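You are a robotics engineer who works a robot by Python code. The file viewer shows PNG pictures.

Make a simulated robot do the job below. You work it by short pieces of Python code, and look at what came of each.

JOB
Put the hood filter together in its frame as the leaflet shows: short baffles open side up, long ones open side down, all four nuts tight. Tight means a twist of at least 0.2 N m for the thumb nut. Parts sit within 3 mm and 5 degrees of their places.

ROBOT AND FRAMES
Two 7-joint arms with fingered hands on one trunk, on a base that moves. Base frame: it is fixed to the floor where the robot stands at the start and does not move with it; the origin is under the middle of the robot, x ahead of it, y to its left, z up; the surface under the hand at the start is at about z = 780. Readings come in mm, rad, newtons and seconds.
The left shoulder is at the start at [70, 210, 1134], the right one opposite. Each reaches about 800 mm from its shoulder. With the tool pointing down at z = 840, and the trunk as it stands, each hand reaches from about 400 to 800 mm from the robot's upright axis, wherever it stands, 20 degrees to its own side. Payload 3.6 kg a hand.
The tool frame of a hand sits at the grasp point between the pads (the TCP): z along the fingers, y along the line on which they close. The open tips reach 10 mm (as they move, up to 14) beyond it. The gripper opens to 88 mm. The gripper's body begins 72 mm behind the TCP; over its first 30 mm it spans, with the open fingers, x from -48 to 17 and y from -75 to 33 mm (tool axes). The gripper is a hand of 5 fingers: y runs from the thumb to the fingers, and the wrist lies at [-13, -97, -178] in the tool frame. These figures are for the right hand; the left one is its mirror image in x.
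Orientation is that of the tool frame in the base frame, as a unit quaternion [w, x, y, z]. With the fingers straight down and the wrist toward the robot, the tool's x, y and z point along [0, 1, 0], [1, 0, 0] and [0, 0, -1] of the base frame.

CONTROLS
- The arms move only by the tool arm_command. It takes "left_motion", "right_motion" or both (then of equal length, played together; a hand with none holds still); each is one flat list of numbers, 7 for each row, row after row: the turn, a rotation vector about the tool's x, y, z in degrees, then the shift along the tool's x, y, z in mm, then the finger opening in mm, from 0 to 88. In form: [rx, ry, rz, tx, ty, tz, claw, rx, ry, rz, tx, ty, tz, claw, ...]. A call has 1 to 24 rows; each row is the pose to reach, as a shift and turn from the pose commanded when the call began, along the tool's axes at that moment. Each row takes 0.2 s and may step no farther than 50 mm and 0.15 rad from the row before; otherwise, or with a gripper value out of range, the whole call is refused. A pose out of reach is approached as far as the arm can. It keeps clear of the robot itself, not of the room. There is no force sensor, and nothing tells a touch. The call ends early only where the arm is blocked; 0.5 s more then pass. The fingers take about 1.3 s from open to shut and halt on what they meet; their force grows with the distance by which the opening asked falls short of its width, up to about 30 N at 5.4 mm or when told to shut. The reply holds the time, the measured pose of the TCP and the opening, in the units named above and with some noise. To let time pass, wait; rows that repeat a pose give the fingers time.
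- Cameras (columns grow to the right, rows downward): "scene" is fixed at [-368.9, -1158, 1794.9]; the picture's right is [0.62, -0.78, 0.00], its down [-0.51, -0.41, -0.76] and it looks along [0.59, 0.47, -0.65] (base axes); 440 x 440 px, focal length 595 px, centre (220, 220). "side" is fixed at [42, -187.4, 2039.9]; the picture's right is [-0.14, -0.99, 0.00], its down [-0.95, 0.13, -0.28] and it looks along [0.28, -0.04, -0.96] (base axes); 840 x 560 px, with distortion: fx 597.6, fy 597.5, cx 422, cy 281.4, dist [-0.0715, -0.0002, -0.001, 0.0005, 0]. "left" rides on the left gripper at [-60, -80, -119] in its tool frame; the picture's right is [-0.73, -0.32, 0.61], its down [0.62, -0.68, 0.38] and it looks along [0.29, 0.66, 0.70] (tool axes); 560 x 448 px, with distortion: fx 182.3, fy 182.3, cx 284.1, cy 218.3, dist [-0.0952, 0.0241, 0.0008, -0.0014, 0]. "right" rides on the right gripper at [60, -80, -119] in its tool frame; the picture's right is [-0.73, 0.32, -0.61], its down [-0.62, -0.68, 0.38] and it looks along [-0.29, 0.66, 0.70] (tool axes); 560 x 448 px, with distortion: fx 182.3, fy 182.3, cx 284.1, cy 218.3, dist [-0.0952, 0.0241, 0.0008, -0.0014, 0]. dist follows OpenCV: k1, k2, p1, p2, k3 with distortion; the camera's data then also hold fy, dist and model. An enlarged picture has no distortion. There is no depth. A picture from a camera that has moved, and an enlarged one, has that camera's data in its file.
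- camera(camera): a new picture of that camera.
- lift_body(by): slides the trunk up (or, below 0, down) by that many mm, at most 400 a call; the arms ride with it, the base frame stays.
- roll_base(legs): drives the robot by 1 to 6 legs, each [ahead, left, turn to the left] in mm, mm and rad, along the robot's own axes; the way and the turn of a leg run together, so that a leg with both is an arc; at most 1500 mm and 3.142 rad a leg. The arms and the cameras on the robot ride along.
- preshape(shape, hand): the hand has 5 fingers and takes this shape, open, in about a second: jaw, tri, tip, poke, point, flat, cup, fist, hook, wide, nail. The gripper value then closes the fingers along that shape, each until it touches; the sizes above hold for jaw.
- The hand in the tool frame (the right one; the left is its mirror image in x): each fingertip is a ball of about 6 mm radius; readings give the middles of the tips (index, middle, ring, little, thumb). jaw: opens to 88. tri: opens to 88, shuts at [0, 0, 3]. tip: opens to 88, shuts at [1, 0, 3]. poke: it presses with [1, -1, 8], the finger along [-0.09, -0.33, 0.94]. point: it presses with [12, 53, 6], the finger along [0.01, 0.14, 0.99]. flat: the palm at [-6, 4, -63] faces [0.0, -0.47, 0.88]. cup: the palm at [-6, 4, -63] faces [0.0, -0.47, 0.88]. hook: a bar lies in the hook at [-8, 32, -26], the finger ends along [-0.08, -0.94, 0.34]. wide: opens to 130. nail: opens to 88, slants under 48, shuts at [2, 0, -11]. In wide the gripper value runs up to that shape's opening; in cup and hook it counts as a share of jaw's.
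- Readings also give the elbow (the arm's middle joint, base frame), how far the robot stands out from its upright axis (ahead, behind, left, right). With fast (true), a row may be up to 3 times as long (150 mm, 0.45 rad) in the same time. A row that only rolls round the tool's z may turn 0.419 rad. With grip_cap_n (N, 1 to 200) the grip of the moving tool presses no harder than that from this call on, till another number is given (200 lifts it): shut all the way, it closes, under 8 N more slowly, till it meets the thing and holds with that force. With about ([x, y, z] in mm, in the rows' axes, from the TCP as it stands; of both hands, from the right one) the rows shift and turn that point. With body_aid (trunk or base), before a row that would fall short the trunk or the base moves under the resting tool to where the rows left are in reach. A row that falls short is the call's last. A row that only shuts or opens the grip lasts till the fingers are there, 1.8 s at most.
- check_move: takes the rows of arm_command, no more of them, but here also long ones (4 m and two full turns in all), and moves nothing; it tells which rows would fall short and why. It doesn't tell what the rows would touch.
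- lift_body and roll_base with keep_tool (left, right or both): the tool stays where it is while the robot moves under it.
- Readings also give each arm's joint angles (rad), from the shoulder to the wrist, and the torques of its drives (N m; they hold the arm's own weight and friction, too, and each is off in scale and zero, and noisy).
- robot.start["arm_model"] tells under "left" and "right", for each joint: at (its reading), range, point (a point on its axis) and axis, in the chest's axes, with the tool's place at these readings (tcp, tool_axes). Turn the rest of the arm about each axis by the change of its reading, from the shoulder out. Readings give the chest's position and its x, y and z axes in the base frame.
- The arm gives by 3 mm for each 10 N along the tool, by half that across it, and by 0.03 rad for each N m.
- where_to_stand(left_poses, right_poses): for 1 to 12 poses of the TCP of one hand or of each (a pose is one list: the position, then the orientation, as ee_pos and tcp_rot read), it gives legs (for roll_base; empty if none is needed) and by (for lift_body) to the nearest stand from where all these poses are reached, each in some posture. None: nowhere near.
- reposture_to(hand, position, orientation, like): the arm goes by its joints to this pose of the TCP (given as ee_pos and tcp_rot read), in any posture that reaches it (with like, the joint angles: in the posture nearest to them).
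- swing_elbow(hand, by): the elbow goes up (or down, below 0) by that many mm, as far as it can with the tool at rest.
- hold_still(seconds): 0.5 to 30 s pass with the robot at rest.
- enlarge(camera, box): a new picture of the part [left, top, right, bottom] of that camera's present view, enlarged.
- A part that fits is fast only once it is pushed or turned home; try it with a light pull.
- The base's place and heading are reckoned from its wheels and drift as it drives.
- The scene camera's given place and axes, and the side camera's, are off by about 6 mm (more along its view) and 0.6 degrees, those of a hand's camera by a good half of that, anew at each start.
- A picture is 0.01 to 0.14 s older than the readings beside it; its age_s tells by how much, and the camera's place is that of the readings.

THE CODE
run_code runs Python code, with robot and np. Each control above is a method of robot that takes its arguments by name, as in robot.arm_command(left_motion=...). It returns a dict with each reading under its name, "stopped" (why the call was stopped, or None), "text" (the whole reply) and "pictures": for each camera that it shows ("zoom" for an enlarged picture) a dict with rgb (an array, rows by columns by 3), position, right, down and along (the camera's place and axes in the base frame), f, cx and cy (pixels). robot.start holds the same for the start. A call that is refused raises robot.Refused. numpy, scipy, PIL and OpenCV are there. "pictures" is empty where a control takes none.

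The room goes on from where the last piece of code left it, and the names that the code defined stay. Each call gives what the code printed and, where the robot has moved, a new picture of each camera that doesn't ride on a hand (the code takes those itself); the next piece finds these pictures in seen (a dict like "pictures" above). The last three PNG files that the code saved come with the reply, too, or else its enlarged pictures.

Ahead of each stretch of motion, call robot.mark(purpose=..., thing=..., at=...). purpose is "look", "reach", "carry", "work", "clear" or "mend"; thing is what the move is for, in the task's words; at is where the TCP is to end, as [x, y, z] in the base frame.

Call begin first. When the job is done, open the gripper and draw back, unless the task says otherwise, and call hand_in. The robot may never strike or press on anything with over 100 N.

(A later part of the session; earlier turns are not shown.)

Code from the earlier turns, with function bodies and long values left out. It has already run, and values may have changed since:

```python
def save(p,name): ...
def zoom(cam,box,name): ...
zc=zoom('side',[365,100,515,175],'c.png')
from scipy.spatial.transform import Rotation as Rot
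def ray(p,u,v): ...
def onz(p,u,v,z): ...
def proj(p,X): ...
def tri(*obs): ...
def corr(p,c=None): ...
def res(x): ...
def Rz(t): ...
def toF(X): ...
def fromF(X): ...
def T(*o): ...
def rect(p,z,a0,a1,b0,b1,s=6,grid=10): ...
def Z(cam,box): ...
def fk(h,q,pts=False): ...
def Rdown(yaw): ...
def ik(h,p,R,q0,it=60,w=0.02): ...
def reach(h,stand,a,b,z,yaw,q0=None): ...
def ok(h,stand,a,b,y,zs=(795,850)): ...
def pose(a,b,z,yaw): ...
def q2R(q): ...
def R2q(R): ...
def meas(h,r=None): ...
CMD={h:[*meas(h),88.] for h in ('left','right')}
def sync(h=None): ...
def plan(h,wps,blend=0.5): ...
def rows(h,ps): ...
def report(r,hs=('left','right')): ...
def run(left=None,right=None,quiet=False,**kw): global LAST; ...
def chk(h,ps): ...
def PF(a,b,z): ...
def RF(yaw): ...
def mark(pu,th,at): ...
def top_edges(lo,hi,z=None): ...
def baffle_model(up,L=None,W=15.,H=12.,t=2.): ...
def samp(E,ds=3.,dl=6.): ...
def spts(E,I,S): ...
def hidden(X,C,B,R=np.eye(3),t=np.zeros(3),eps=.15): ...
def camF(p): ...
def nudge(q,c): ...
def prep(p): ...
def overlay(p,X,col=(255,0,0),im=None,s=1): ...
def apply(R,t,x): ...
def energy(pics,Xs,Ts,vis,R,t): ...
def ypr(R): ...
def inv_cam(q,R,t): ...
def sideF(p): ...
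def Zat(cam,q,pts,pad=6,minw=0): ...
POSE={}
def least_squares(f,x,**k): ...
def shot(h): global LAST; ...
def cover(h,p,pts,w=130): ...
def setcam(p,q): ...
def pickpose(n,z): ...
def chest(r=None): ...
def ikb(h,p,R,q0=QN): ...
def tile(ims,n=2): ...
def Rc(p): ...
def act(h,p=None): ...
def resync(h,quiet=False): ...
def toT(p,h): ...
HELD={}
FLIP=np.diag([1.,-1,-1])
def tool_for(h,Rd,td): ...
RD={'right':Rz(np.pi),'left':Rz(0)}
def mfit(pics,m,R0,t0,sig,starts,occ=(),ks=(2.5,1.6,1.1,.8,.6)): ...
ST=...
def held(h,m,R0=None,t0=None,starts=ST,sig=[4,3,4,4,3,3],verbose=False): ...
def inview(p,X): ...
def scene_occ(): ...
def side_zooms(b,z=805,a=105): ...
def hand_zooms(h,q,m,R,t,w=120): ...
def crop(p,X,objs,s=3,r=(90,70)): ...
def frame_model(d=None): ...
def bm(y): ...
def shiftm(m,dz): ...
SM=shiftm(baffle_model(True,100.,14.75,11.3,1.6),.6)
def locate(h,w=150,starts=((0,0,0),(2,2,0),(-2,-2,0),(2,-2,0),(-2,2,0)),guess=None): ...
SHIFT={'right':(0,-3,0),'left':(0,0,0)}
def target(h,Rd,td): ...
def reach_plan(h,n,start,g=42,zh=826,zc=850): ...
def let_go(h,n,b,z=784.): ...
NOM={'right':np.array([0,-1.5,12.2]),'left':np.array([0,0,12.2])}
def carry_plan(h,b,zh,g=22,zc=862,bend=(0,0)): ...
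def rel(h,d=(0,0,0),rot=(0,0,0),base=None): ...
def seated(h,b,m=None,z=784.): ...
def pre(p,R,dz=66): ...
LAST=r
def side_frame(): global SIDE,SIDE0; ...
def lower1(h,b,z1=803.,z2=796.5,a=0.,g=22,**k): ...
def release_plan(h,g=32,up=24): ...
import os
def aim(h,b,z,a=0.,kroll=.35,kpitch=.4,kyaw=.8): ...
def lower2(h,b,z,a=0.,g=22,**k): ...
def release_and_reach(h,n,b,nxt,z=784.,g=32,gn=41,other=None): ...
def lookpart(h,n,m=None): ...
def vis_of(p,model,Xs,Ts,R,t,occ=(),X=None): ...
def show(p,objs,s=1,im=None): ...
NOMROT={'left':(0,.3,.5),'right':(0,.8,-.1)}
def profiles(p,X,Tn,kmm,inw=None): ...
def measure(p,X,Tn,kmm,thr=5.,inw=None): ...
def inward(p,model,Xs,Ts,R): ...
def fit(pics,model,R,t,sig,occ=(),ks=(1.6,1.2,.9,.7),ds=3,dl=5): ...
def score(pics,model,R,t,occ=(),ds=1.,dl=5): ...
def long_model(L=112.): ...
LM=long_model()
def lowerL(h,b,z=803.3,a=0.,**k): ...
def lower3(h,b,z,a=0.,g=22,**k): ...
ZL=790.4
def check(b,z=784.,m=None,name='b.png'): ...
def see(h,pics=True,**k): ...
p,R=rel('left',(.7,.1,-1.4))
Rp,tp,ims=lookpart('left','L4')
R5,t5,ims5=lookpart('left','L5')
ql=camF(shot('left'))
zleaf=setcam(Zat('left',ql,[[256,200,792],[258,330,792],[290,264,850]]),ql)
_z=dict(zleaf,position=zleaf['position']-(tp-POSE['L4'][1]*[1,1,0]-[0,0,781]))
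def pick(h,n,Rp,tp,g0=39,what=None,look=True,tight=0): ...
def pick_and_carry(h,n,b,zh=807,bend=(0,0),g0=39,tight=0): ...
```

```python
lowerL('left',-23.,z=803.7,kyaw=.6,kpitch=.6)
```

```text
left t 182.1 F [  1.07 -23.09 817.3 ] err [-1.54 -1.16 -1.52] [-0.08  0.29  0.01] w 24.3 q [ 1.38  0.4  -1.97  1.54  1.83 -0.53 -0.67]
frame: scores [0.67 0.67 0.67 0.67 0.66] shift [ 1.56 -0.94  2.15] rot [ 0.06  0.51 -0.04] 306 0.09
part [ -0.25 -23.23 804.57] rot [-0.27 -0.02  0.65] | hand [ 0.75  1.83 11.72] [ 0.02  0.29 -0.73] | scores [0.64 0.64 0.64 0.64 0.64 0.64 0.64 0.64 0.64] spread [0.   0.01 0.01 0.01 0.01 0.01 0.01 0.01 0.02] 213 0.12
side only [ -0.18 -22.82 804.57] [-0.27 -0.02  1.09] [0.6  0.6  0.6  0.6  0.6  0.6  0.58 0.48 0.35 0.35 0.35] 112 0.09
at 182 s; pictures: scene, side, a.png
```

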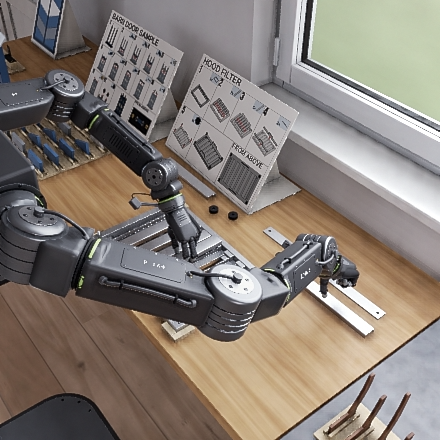

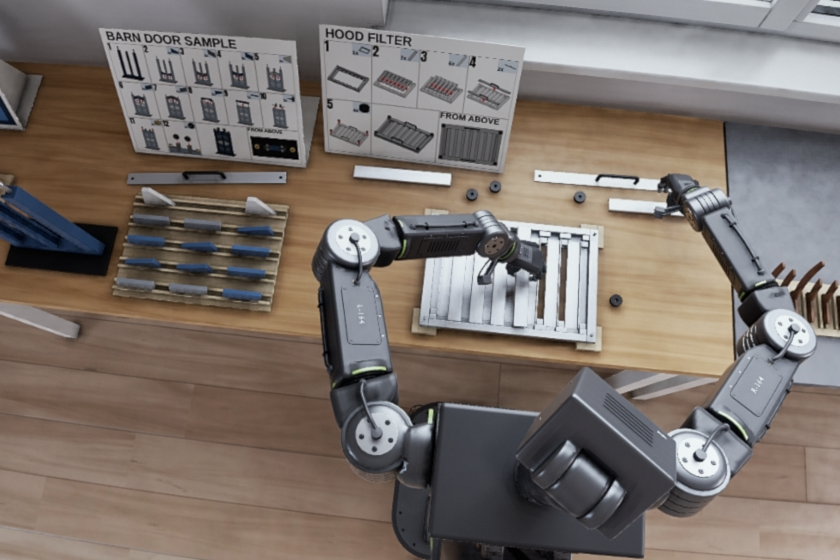

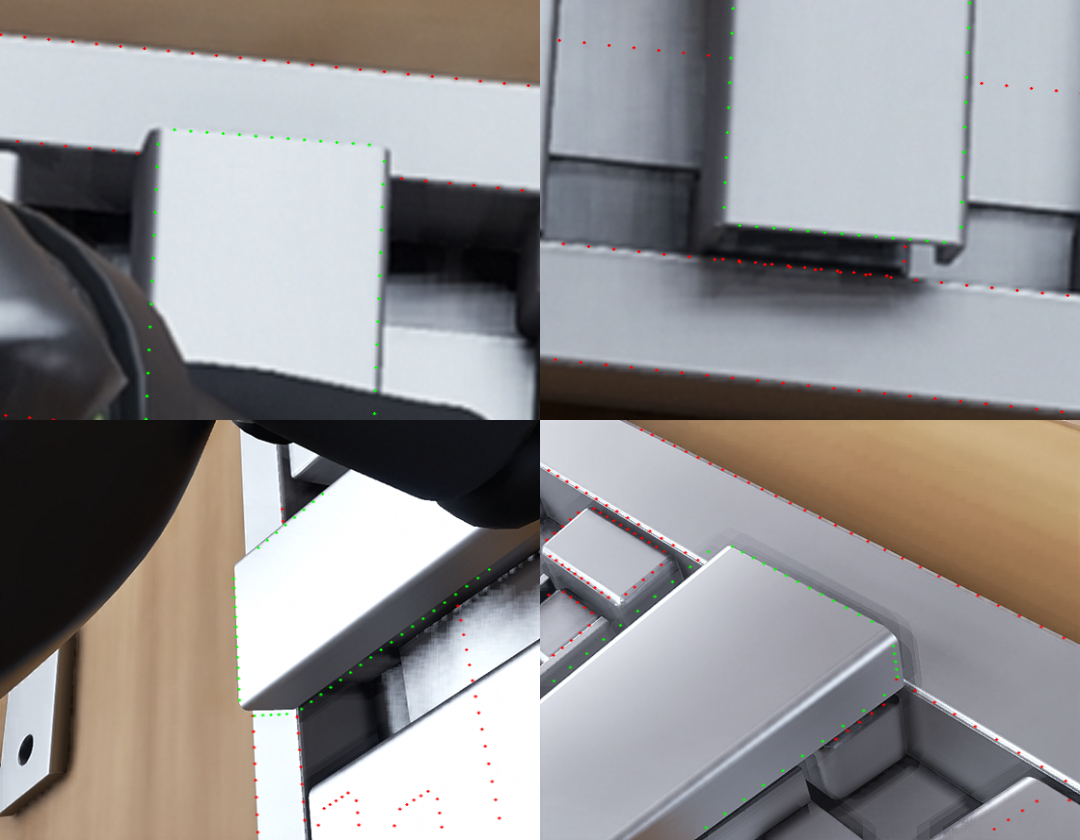

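```python
lower3('left',-22.9,792.8,a=.2,kyaw=.68,kpitch=.5)
```

```text
[15.96, -0.54, 7.07, 0.83, 0.36, 0.4, -0.05]
left t 183.6 F [  1.43 -24.14 803.8 ] err [-1.78 -2.13 -3.24] [0.03 0.26 0.29] w 24.6 q [ 1.34  0.39 -1.95  1.5   1.84 -0.53 -0.71]
[16.65, -0.69, 6.55, 1.09, 0.2, 0.53, 0.02]
frame: scores [0.69 0.67 0.67 0.67 0.66] shift [ 1.89 -1.14  1.77] rot [0.1  0.3  0.13] 294 0.11
part [  0.15 -23.52 792.01] rot [-0.28 -0.68 -0.55] | hand [ 0.39  1.73 12.13] [ 0.04  1.2  -0.13] | scores [0.66 0.66 0.66 0.66 0.66 0.66 0.66 0.66 0.66] spread [0.   0.01 0.   0.   0.01 0.01 0.   0.01 0.01] 213 0.1
side only [  0.19 -23.29 792.01] [-0.28 -0.68 -0.18] [0.64 0.64 0.64 0.64 0.64 0.64 0.52 0.52 0.38 0.38 0.38] 113 0.14
at 184 s; pictures: scene, side, a.png
```

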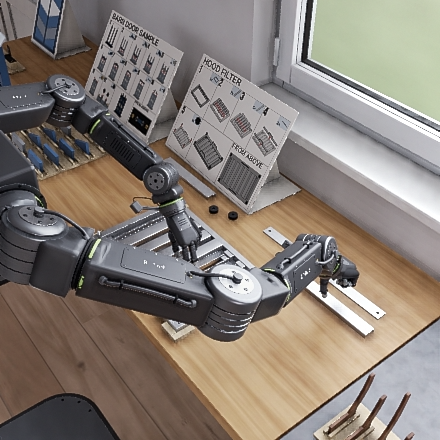

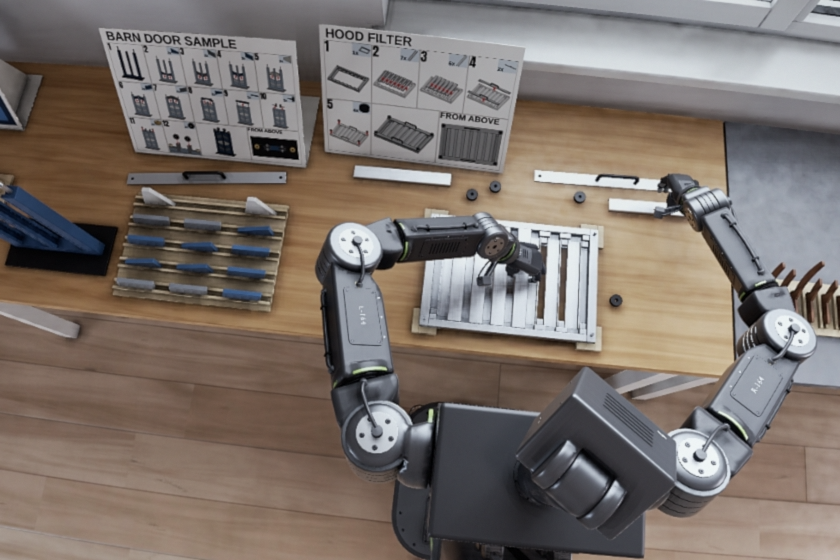

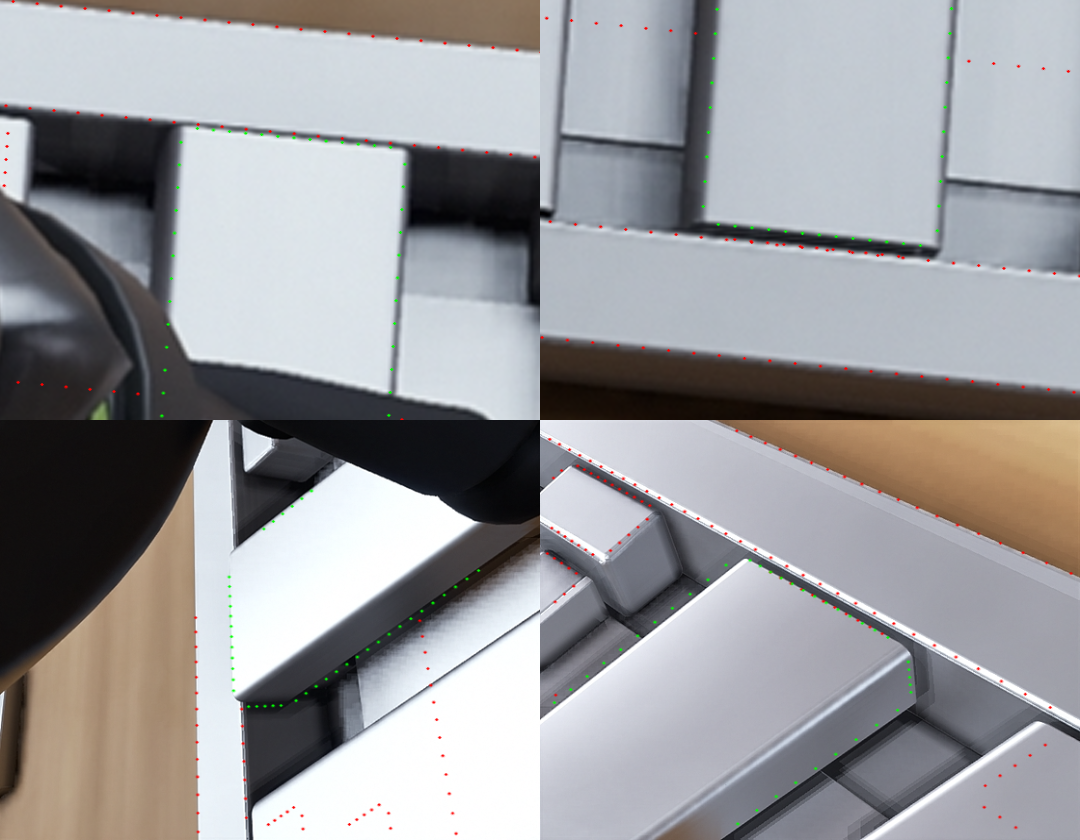

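```python
release_and_reach('left','L4',-23,'L5',z=ZL,gn=38)
Rp,tp,ims=lookpart('left','L5');save(tile(ims),'a.png');check(-23,ZL,LM)
```

```text
left t 188.9 F [219.95 262.15 825.2 ] err [-1.85 -1.35 -0.8 ] [-0.05  0.25  0.13] w 35.9 q [ 1.44  0.58 -2.06  1.05  1.19 -0.51  0.88]
left actual F [219.61 263.56 824.81] off [-1.81 -0.35 -1.19] [0.1  0.28 0.21]
L5 seen [221.07 264.18 781.94] [89.96 -0.    0.  ] d [-0.36  0.28  1.14] 90 0.07 scores [0.73 0.73 0.73 0.73 0.73 0.73 0.73 0.73 0.72] spread [0.   0.01 0.01 0.02 0.01 0.01 0.01 0.02 0.02]
lies at [  0.25 -23.37 790.4 ] [-0.13 -0.    0.  ] score 0.89 0.14
at 189 s; pictures: scene, side, a.png, b.png
```

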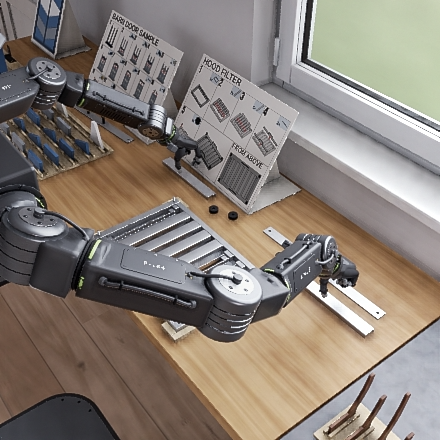

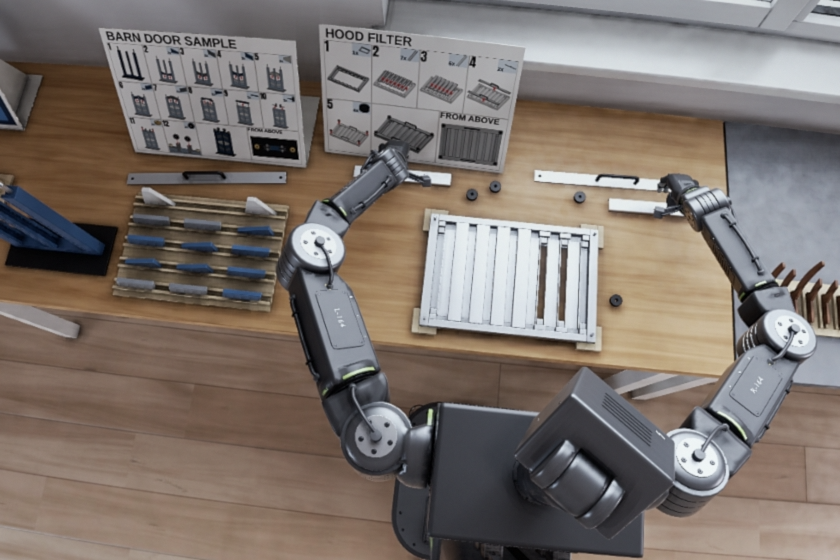

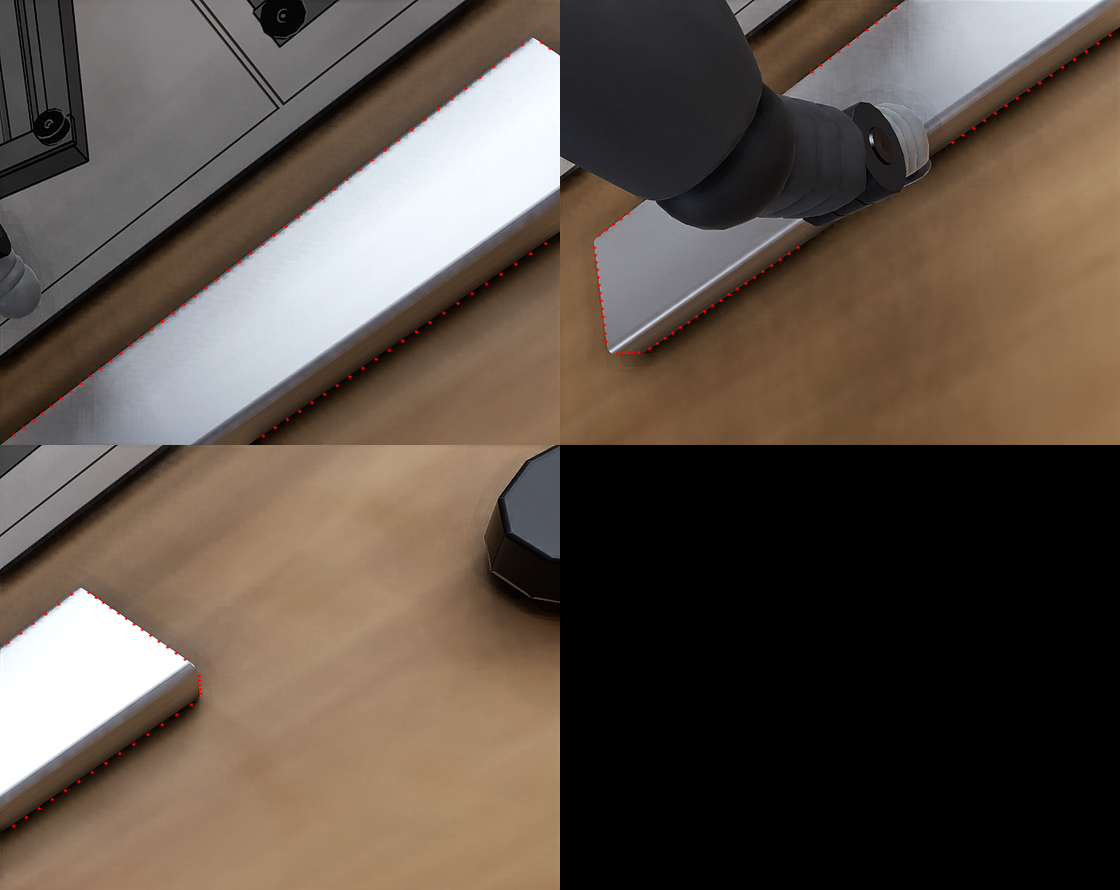

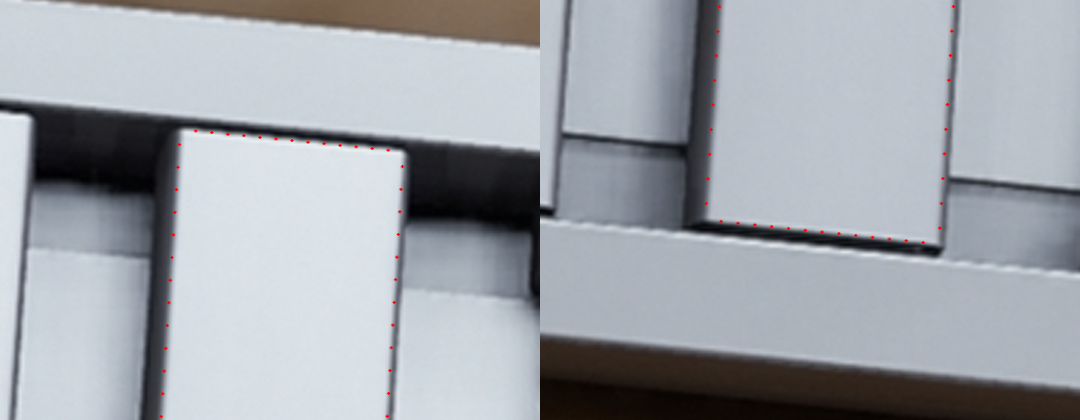

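```python
SHIFT['left']=(2.,-.8,2.)
pick_and_carry('left','L5',-69,zh=807.5,g0=38,tight=1.,bend=(-20,10));os.remove('c.png')
```

```text
left t 191.8 F [221.94 263.67 792.3 ] err [ 1.31 -0.85 -1.54] [-0.25 -0.05 -0.13] w 22.4 q [ 1.35  0.53 -2.04  0.94  1.21 -0.44  0.84]
[[-7.1, 18.3, 3.1], [7.1, 19.4, 2.6], [21.2, -5.8, -52.9], [30.4, -6.3, -57.6], [-0.3, -18.6, 2.1]]
in hand 0.626 [ 0.32  1.54 11.17] rot [0.01 0.08 0.72] 67 0.06
in hand 0.621 [ 0.34  1.51 11.14] rot [0.01 0.06 0.73] 67 0.06
in hand 0.620 [ 0.33  1.51 11.15] rot [0.01 0.06 0.72] 67 0.06
left t 195.7 F [  0.64 -69.13 819.  ] err [-1.15 -0.09 -2.07] [-0.19 -0.28 -0.27] w 24.2 q [ 1.39  0.27 -1.98  1.47  1.78 -0.5  -0.56]
left actual F [  1.49 -69.3  820.06] off [-0.24 -0.54 -1.01] [-0.12 -0.19 -0.23]
[[-7.4, 18.1, 2.6], [7.1, 19.4, 2.6], [21.1, -4.2, -54.8], [31.1, -5.6, -58.6], [0.6, -18.9, 2.3]]
frame: scores [0.72 0.7  0.68 0.67 0.67] shift [ 1.95 -1.82  1.13] rot [ 0.12  0.44 -0.06] 219 0.1
part [  0.04 -68.39 807.83] rot [-0.21 -0.79  0.45] | hand [ 0.55  0.91 11.24] [ 0.03  0.45 -0.22] | scores [0.63 0.63 0.63 0.63 0.63 0.63 0.63 0.63 0.63] spread [0.   0.01 0.01 0.01 0.01 0.01 0.01 0.01 0.01] 220 0.13
side only [  0.18 -68.4  807.83] [-0.21 -0.79  0.71] [0.61 0.6  0.6  0.6  0.6  0.6  0.6  0.6  0.35 0.35 0.34] 117 0.08
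at 196 s; pictures: scene, side, a.png
```

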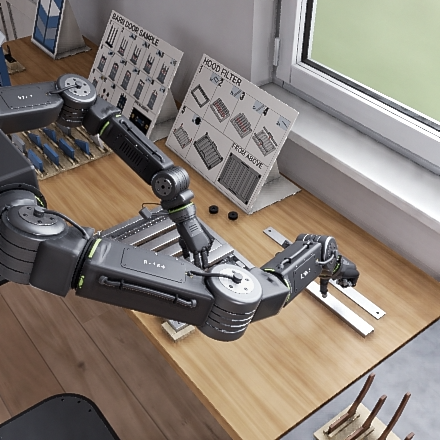

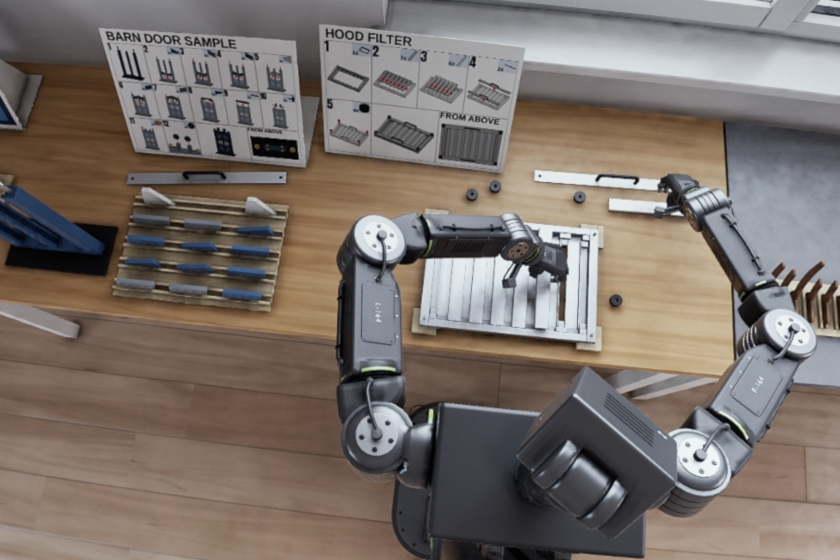

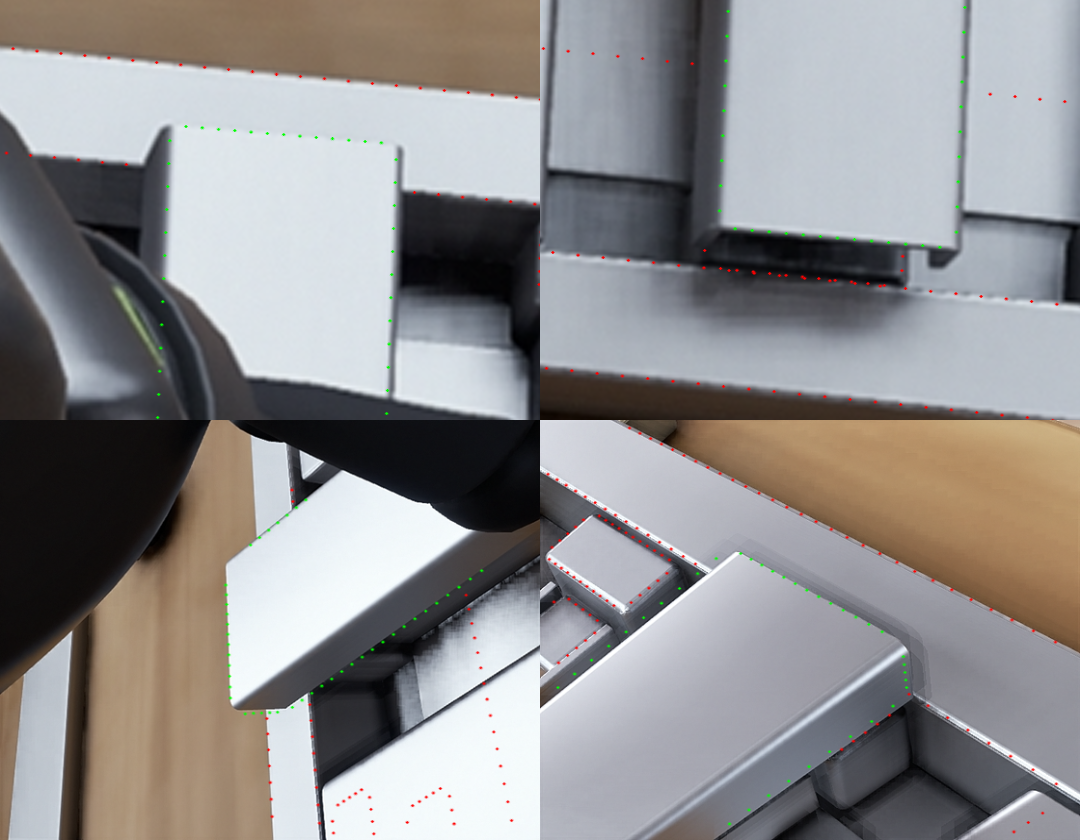

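```python
lowerL('left',-69.,z=803.7,kyaw=.6,kpitch=.6)
```

```text
left t 196.7 F [  2.04 -68.99 815.9 ] err [ 0.85  0.75 -0.03] [-0.11  0.24  0.03] w 24.6 q [ 1.36  0.27 -1.96  1.45  1.81 -0.52 -0.6 ]
frame: scores [0.66 0.65 0.65 0.64 0.62] shift [ 2.51 -0.9   2.18] rot [0.2  0.46 0.16] 233 0.11
part [ -0.05 -68.47 803.53] rot [-0.28 -0.33 -0.68] | hand [ 0.7   0.68 11.15] [0.02 0.67 0.32] | scores [0.64 0.64 0.64 0.64 0.64 0.64 0.64 0.64 0.64] spread [0.   0.01 0.01 0.01 0.01 0.01 0.01 0.01 0.01] 202 0.09
side only [  0.02 -68.1  803.53] [-0.28 -0.33 -0.19] [0.58 0.58 0.58 0.58 0.58 0.53 0.51 0.42 0.36 0.36 0.36] 111 0.07
at 197 s; pictures: scene, side, a.png
```

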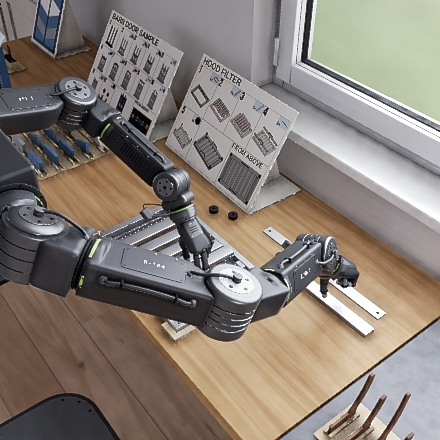

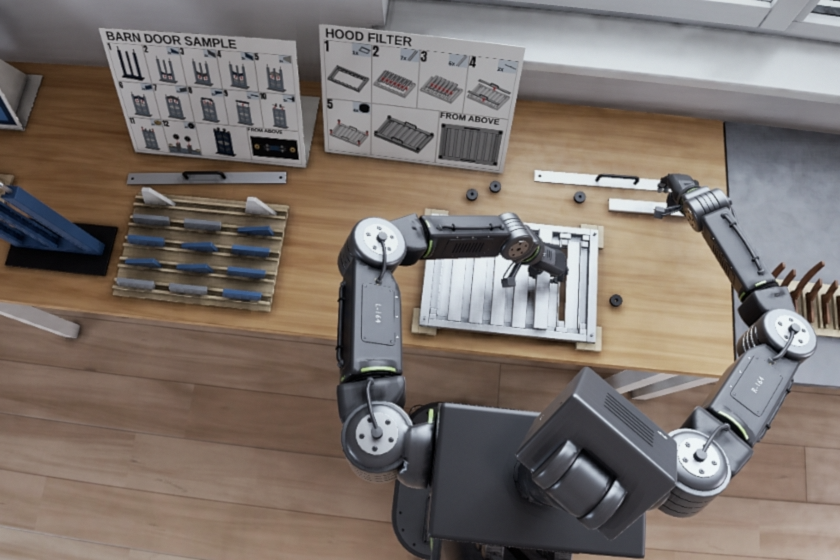

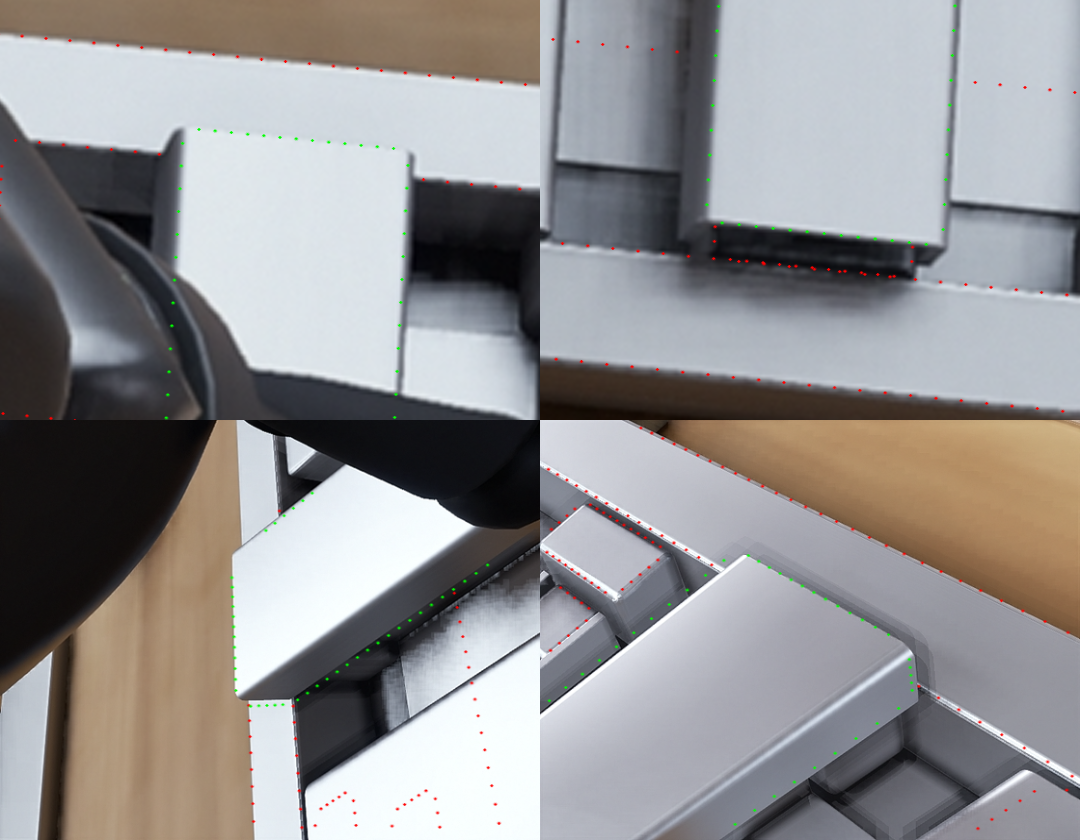

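```python
lower3('left',-68.9,792.8,a=.1,kyaw=.5,kpitch=.5)
```

```text
[16.43, -0.45, 6.82, 0.79, 0.28, 0.52, -0.02]
left t 198.4 F [  1.   -70.58 809.1 ] err [-0.44  0.22  3.9 ] [-0.28 -0.03 -0.06] w 23.8 q [ 1.34  0.26 -1.95  1.42  1.81 -0.52 -0.62]
[11.7, -0.06, 3.43, -0.19, -0.38, -0.25, -0.15]
frame: scores [0.66 0.66 0.66 0.66 0.64] shift [2.67 1.35 1.7 ] rot [0.   0.98 0.06] 233 0.08
part [  0.39 -69.7  800.95] rot [-0.28  0.09  1.27] | hand [ 1.7  -2.12  6.81] [ 0.02 -0.26 -1.5 ] | scores [0.53 0.53 0.53 0.53 0.53 0.45 0.44 0.44] spread [0.   0.02 0.02 0.02 0.01 2.39 3.63 3.62] 196 0.11
side only [  0.39 -69.63 800.95] [-0.28  0.09  1.23] [0.6  0.6  0.6  0.6  0.6  0.37 0.32 0.31 0.26 0.26 0.26] 116 0.11
at 198 s; pictures: scene, side, a.png
```

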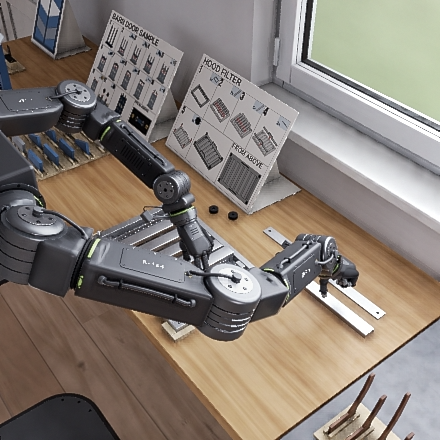

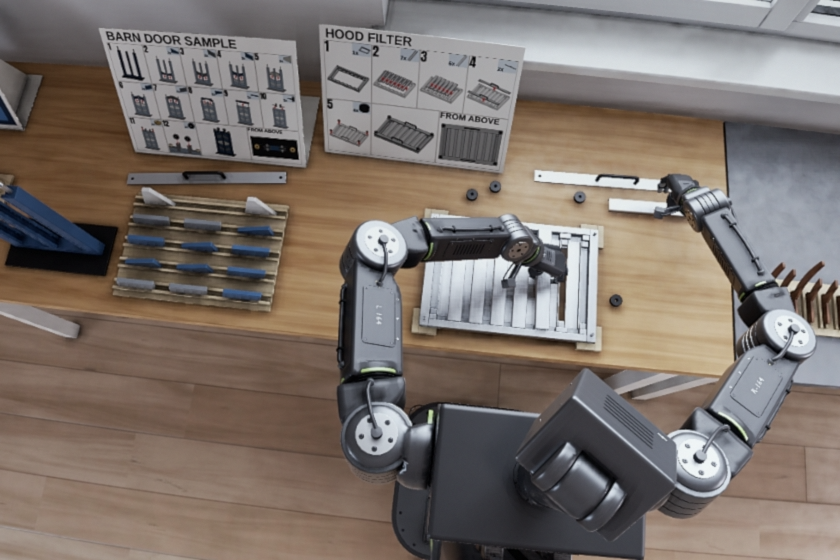

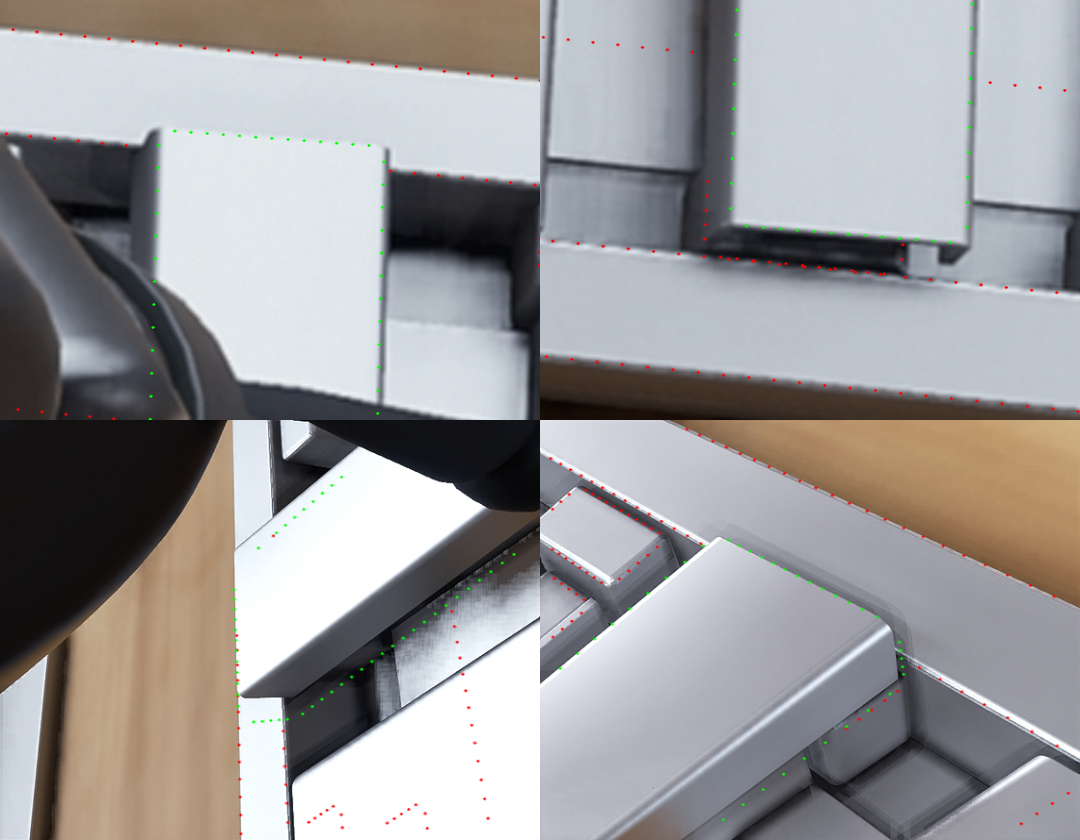

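```python
mark('mend','long baffle',CMD['left'][0]+[0,0,3])
p0,R0=rel('left',(0,0,5.2));p,R=rel('left',(-.2,.6,6.),(0,0,-.9))
run(left=[(p0,R0,22),(p,R,22),(p,R,22)]);print(LAST['left_joint torques'],LAST['left_fingertips'])
HELD['left']=(HELD['left'][0],np.array([1.,0.,8.]),LM)
see('left',wide=True,guess=(2.3,-1,2))
```

```text
left t 199.6 F [  1.05 -69.95 811.4 ] err [-0.19  0.19  0.2 ] [-0.02  0.17  0.38] w 23.2 q [ 1.34  0.26 -1.95  1.43  1.81 -0.53 -0.62]
[16.54, -0.58, 6.75, 0.98, 0.29, 0.5, -0.03] [[-8.0, 18.4, 2.7], [7.3, 18.5, 2.8], [21.1, -4.2, -54.8], [31.1, -5.6, -58.6], [0.2, -18.2, 2.3]]
frame: scores [0.65 0.65 0.64 0.58 0.57] shift [ 2.18 -0.74  2.55] rot [0.12 0.38 0.05] 224 0.11
part [  0.38 -69.29 801.59] rot [-0.19 -0.55 -2.28] | hand [0.9  0.47 8.56] [0.12 1.02 1.51] | scores [0.63 0.63 0.63 0.63 0.62 0.62 0.62 0.62] spread [0.   0.01 0.01 0.02 0.03 0.02 0.02 0.02] 194 0.12
side only [  0.48 -69.33 801.59] [-0.18 -0.55 -2.2 ] [0.6  0.6  0.6  0.6  0.6  0.6  0.6  0.6  0.35 0.35 0.35] 113 0.11
at 200 s; pictures: scene, side, a.png
```

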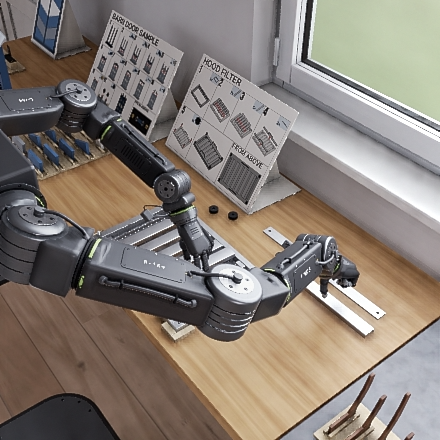

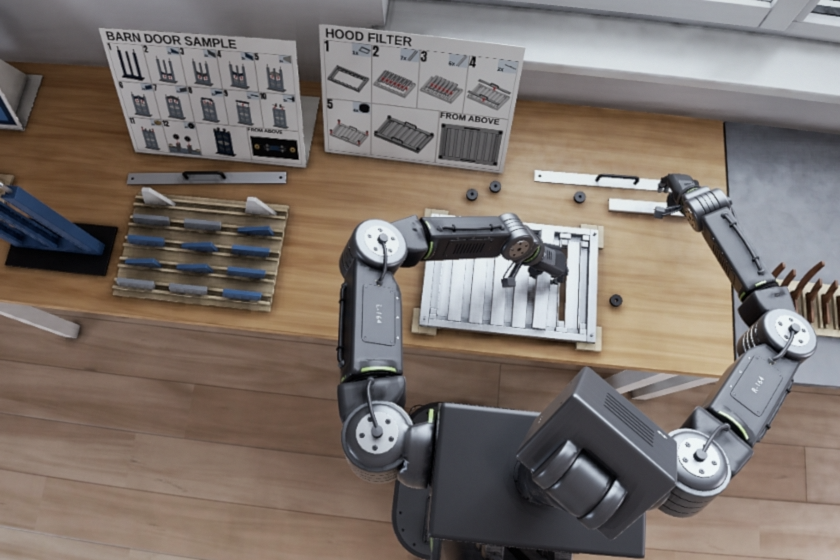

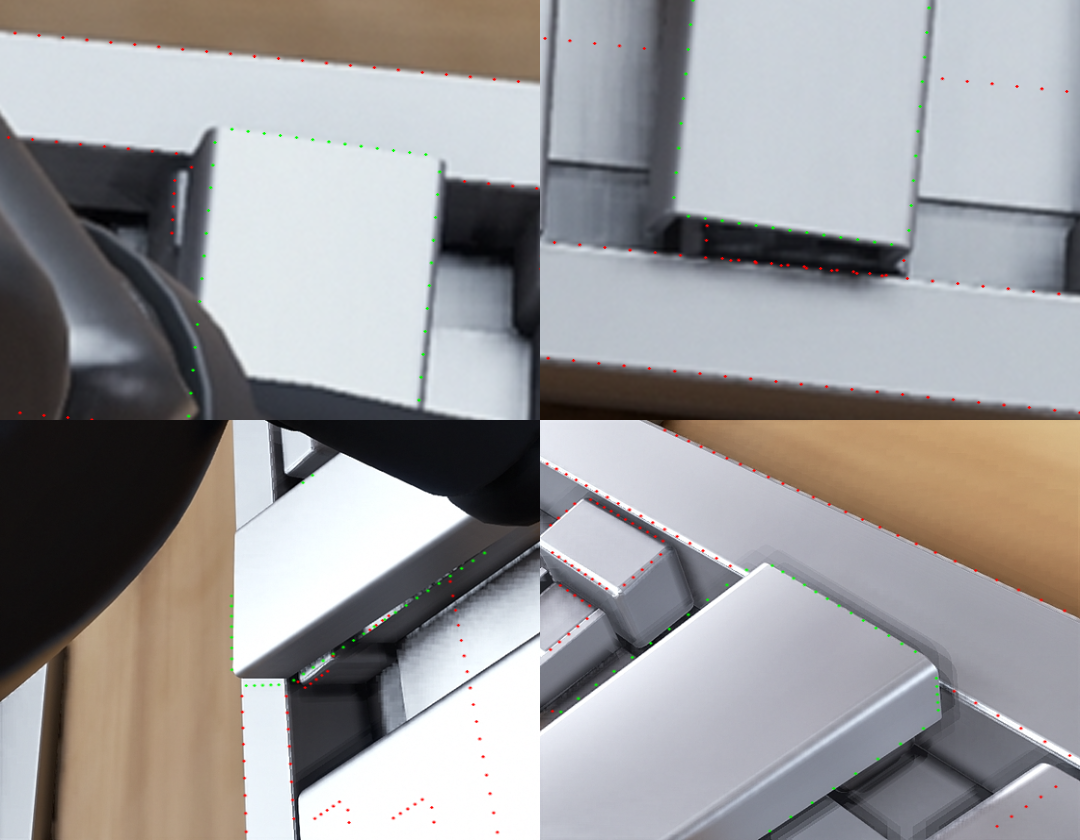

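```python
ps=[(*rel('left',(-.2*s,.35*s,-.4*s),(0,-1.0*min(1,2*s),2.0*s)),22) for s in (.25,.5,.75,1,1)]
run(left=ps);print(LAST['left_joint torques']);see('left',wide=True,guess=(2.3,-1,2))
```

```text
left t 201.3 F [  1.85 -69.45 809.7 ] err [ 0.82  0.1  -1.1 ] [ 0.21  0.11 -0.11] w 24.9 q [ 1.37  0.26 -2.    1.45  1.77 -0.48 -0.55]
[16.25, -0.51, 6.79, 0.66, 0.26, 0.58, -0.01]
frame: scores [0.65 0.62 0.62 0.59 0.55] shift [3.41 1.75 2.68] rot [0.17 0.69 0.04] 252 0.08
part [  0.3  -68.15 800.98] rot [ 0.14 -1.11  0.95] | hand [ 1.39 -1.43  8.21] [ 0.07  0.24 -0.21] | scores [0.57 0.57 0.57 0.57 0.57 0.57 0.47 0.47] spread [0.   0.   0.01 0.01 0.01 0.01 1.48 1.48] 209 0.11
side only [  0.16 -68.03 800.98] [ 0.14 -1.12  0.92] [0.59 0.59 0.59 0.59 0.59 0.59 0.59 0.59 0.29 0.28 0.24] 121 0.15
at 201 s; pictures: scene, side, a.png
```

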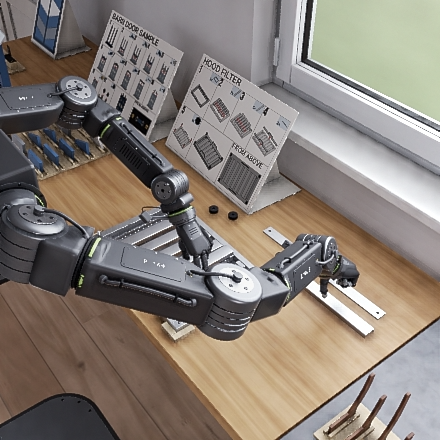

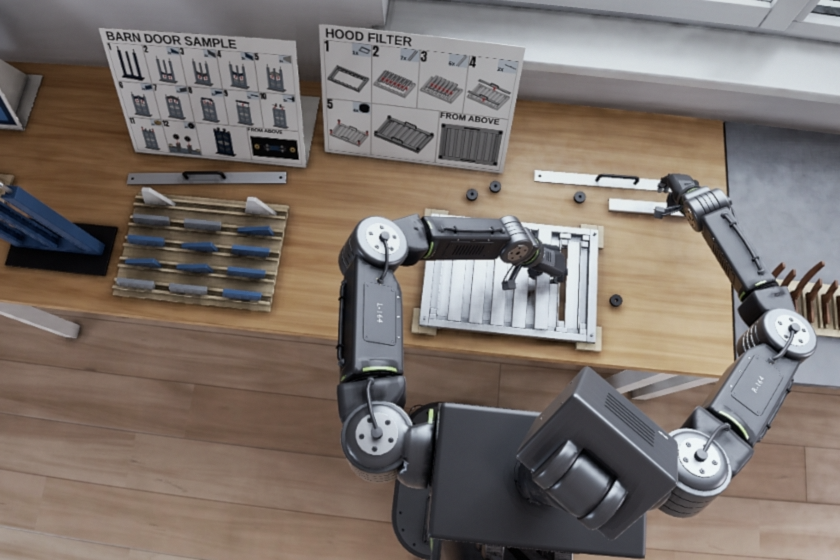

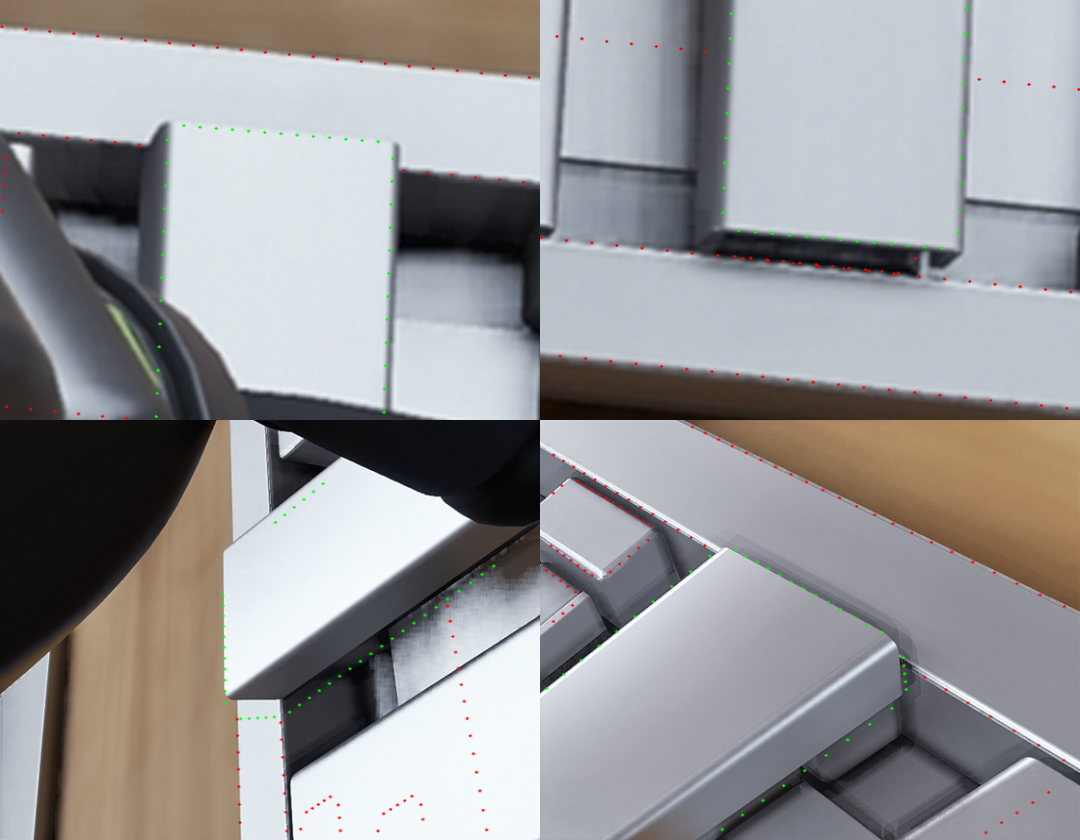

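```python
ps=[(*rel('left',(-.1,-1.35,-.8),(0,0,-.5)),22)]*2
run(left=ps);print(LAST['left_joint torques']);see('left',guess=(2.3,-1.5,2),starts=((0,0,0),(0,-1,0)))
```

```text
left t 202.3 F [  1.28 -72.16 809.8 ] err [ 0.04 -1.11 -0.2 ] [0.21 0.11 0.5 ] w 22.9 q [ 1.37  0.25 -2.    1.45  1.77 -0.48 -0.54]
[15.45, -0.96, 5.62, 0.75, 0.07, 0.27, -0.03]
frame: scores [0.68 0.64] shift [ 1.8  -1.4   1.14] rot [ 0.11  0.5  -0.07] 239 0.08
part [ -0.4  -70.28 800.76] rot [-0.04 -0.23  1.38] | hand [0.64 0.39 8.71] [ 0.04 -0.41 -0.54] | scores [0.65 0.65 0.65 0.65 0.65 0.65 0.65 0.65 0.55] spread [0.   0.02 0.01 0.   0.01 0.01 0.01 0.01 0.29] 229 0.14
side only [ -0.22 -70.06 800.76] [-0.04 -0.23  1.72] [0.61 0.61 0.61 0.61 0.61 0.61 0.6  0.6  0.35 0.35 0.35] 122 0.1
at 202 s; pictures: scene, side, a.png
```

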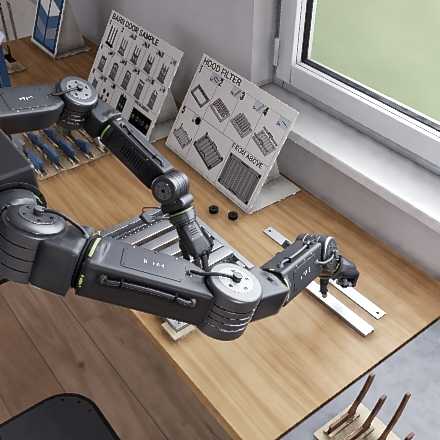

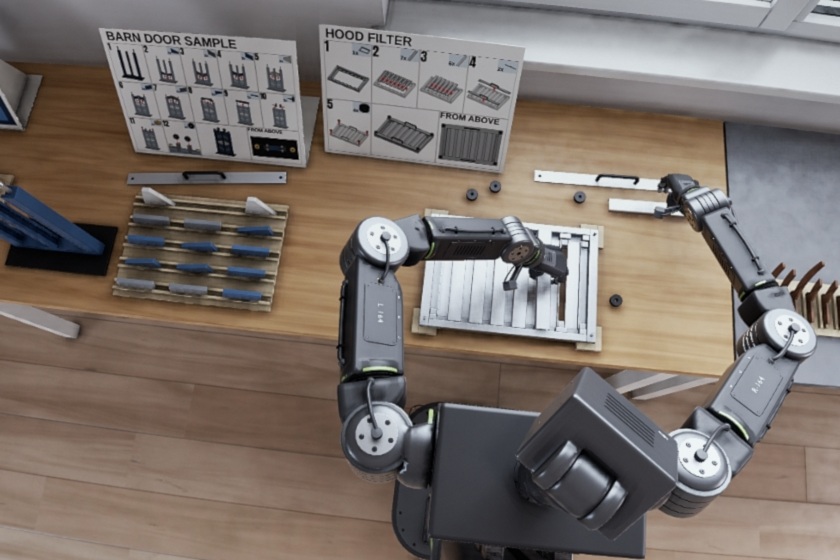

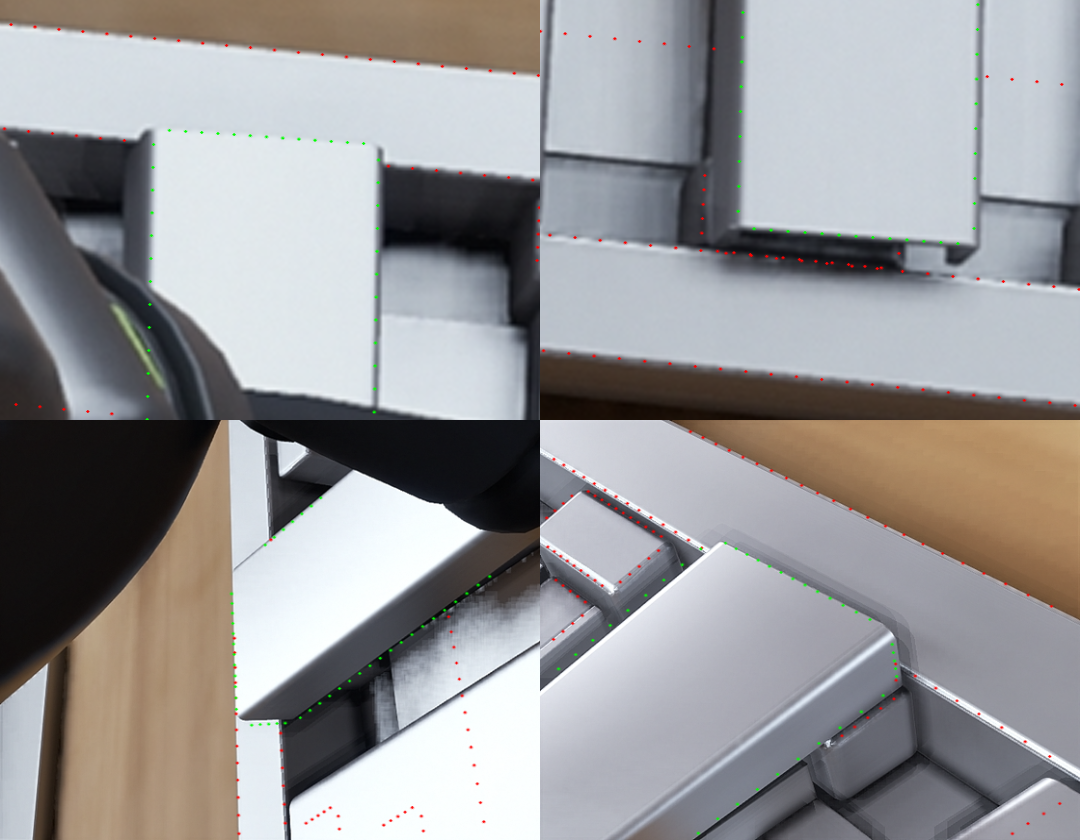

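```python
ps=[(*rel('left',(0,.2,4),(0,-.8,-.2)),22),(*rel('left',(.3,.9,7),(0,-2.2,-.75)),22),(*rel('left',(.3,.9,7),(0,-2.2,-.75)),22)]
run(left=ps);print(LAST['left_joint torques']);see('left',guess=(2.,-1.5,1.5),starts=((0,0,0),(0,-1,0)),wide=True)
```

```text
left t 203.6 F [  2.74 -70.98 817.2 ] err [ 1.23 -1.12  0.2 ] [-0.1   0.04  0.08] w 22.8 q [ 1.4   0.26 -2.02  1.49  1.72 -0.45 -0.51]
[16.2, -0.39, 6.75, 0.79, 0.22, 0.58, -0.05]
frame: scores [0.64 0.64] shift [ 2.07 -0.54  2.98] rot [ 0.11  0.67 -0.01] 233 0.08
part [  0.39 -69.48 807.15] rot [-0.3  -3.53  0.43] | hand [ 1.11 -0.91  8.62] [ 0.    0.47 -0.62] | scores [0.52 0.52 0.52 0.52 0.51 0.51 0.51 0.51] spread [0.   0.01 0.01 0.14 0.11 1.15 1.4  1.26] 162 0.11
side only [  0.38 -69.45 807.15] [-0.3  -3.53  0.37] [0.52 0.52 0.52 0.52 0.52 0.33 0.31 0.31 0.25 0.25 0.22] 90 0.11
at 204 s; pictures: scene, side, a.png
```

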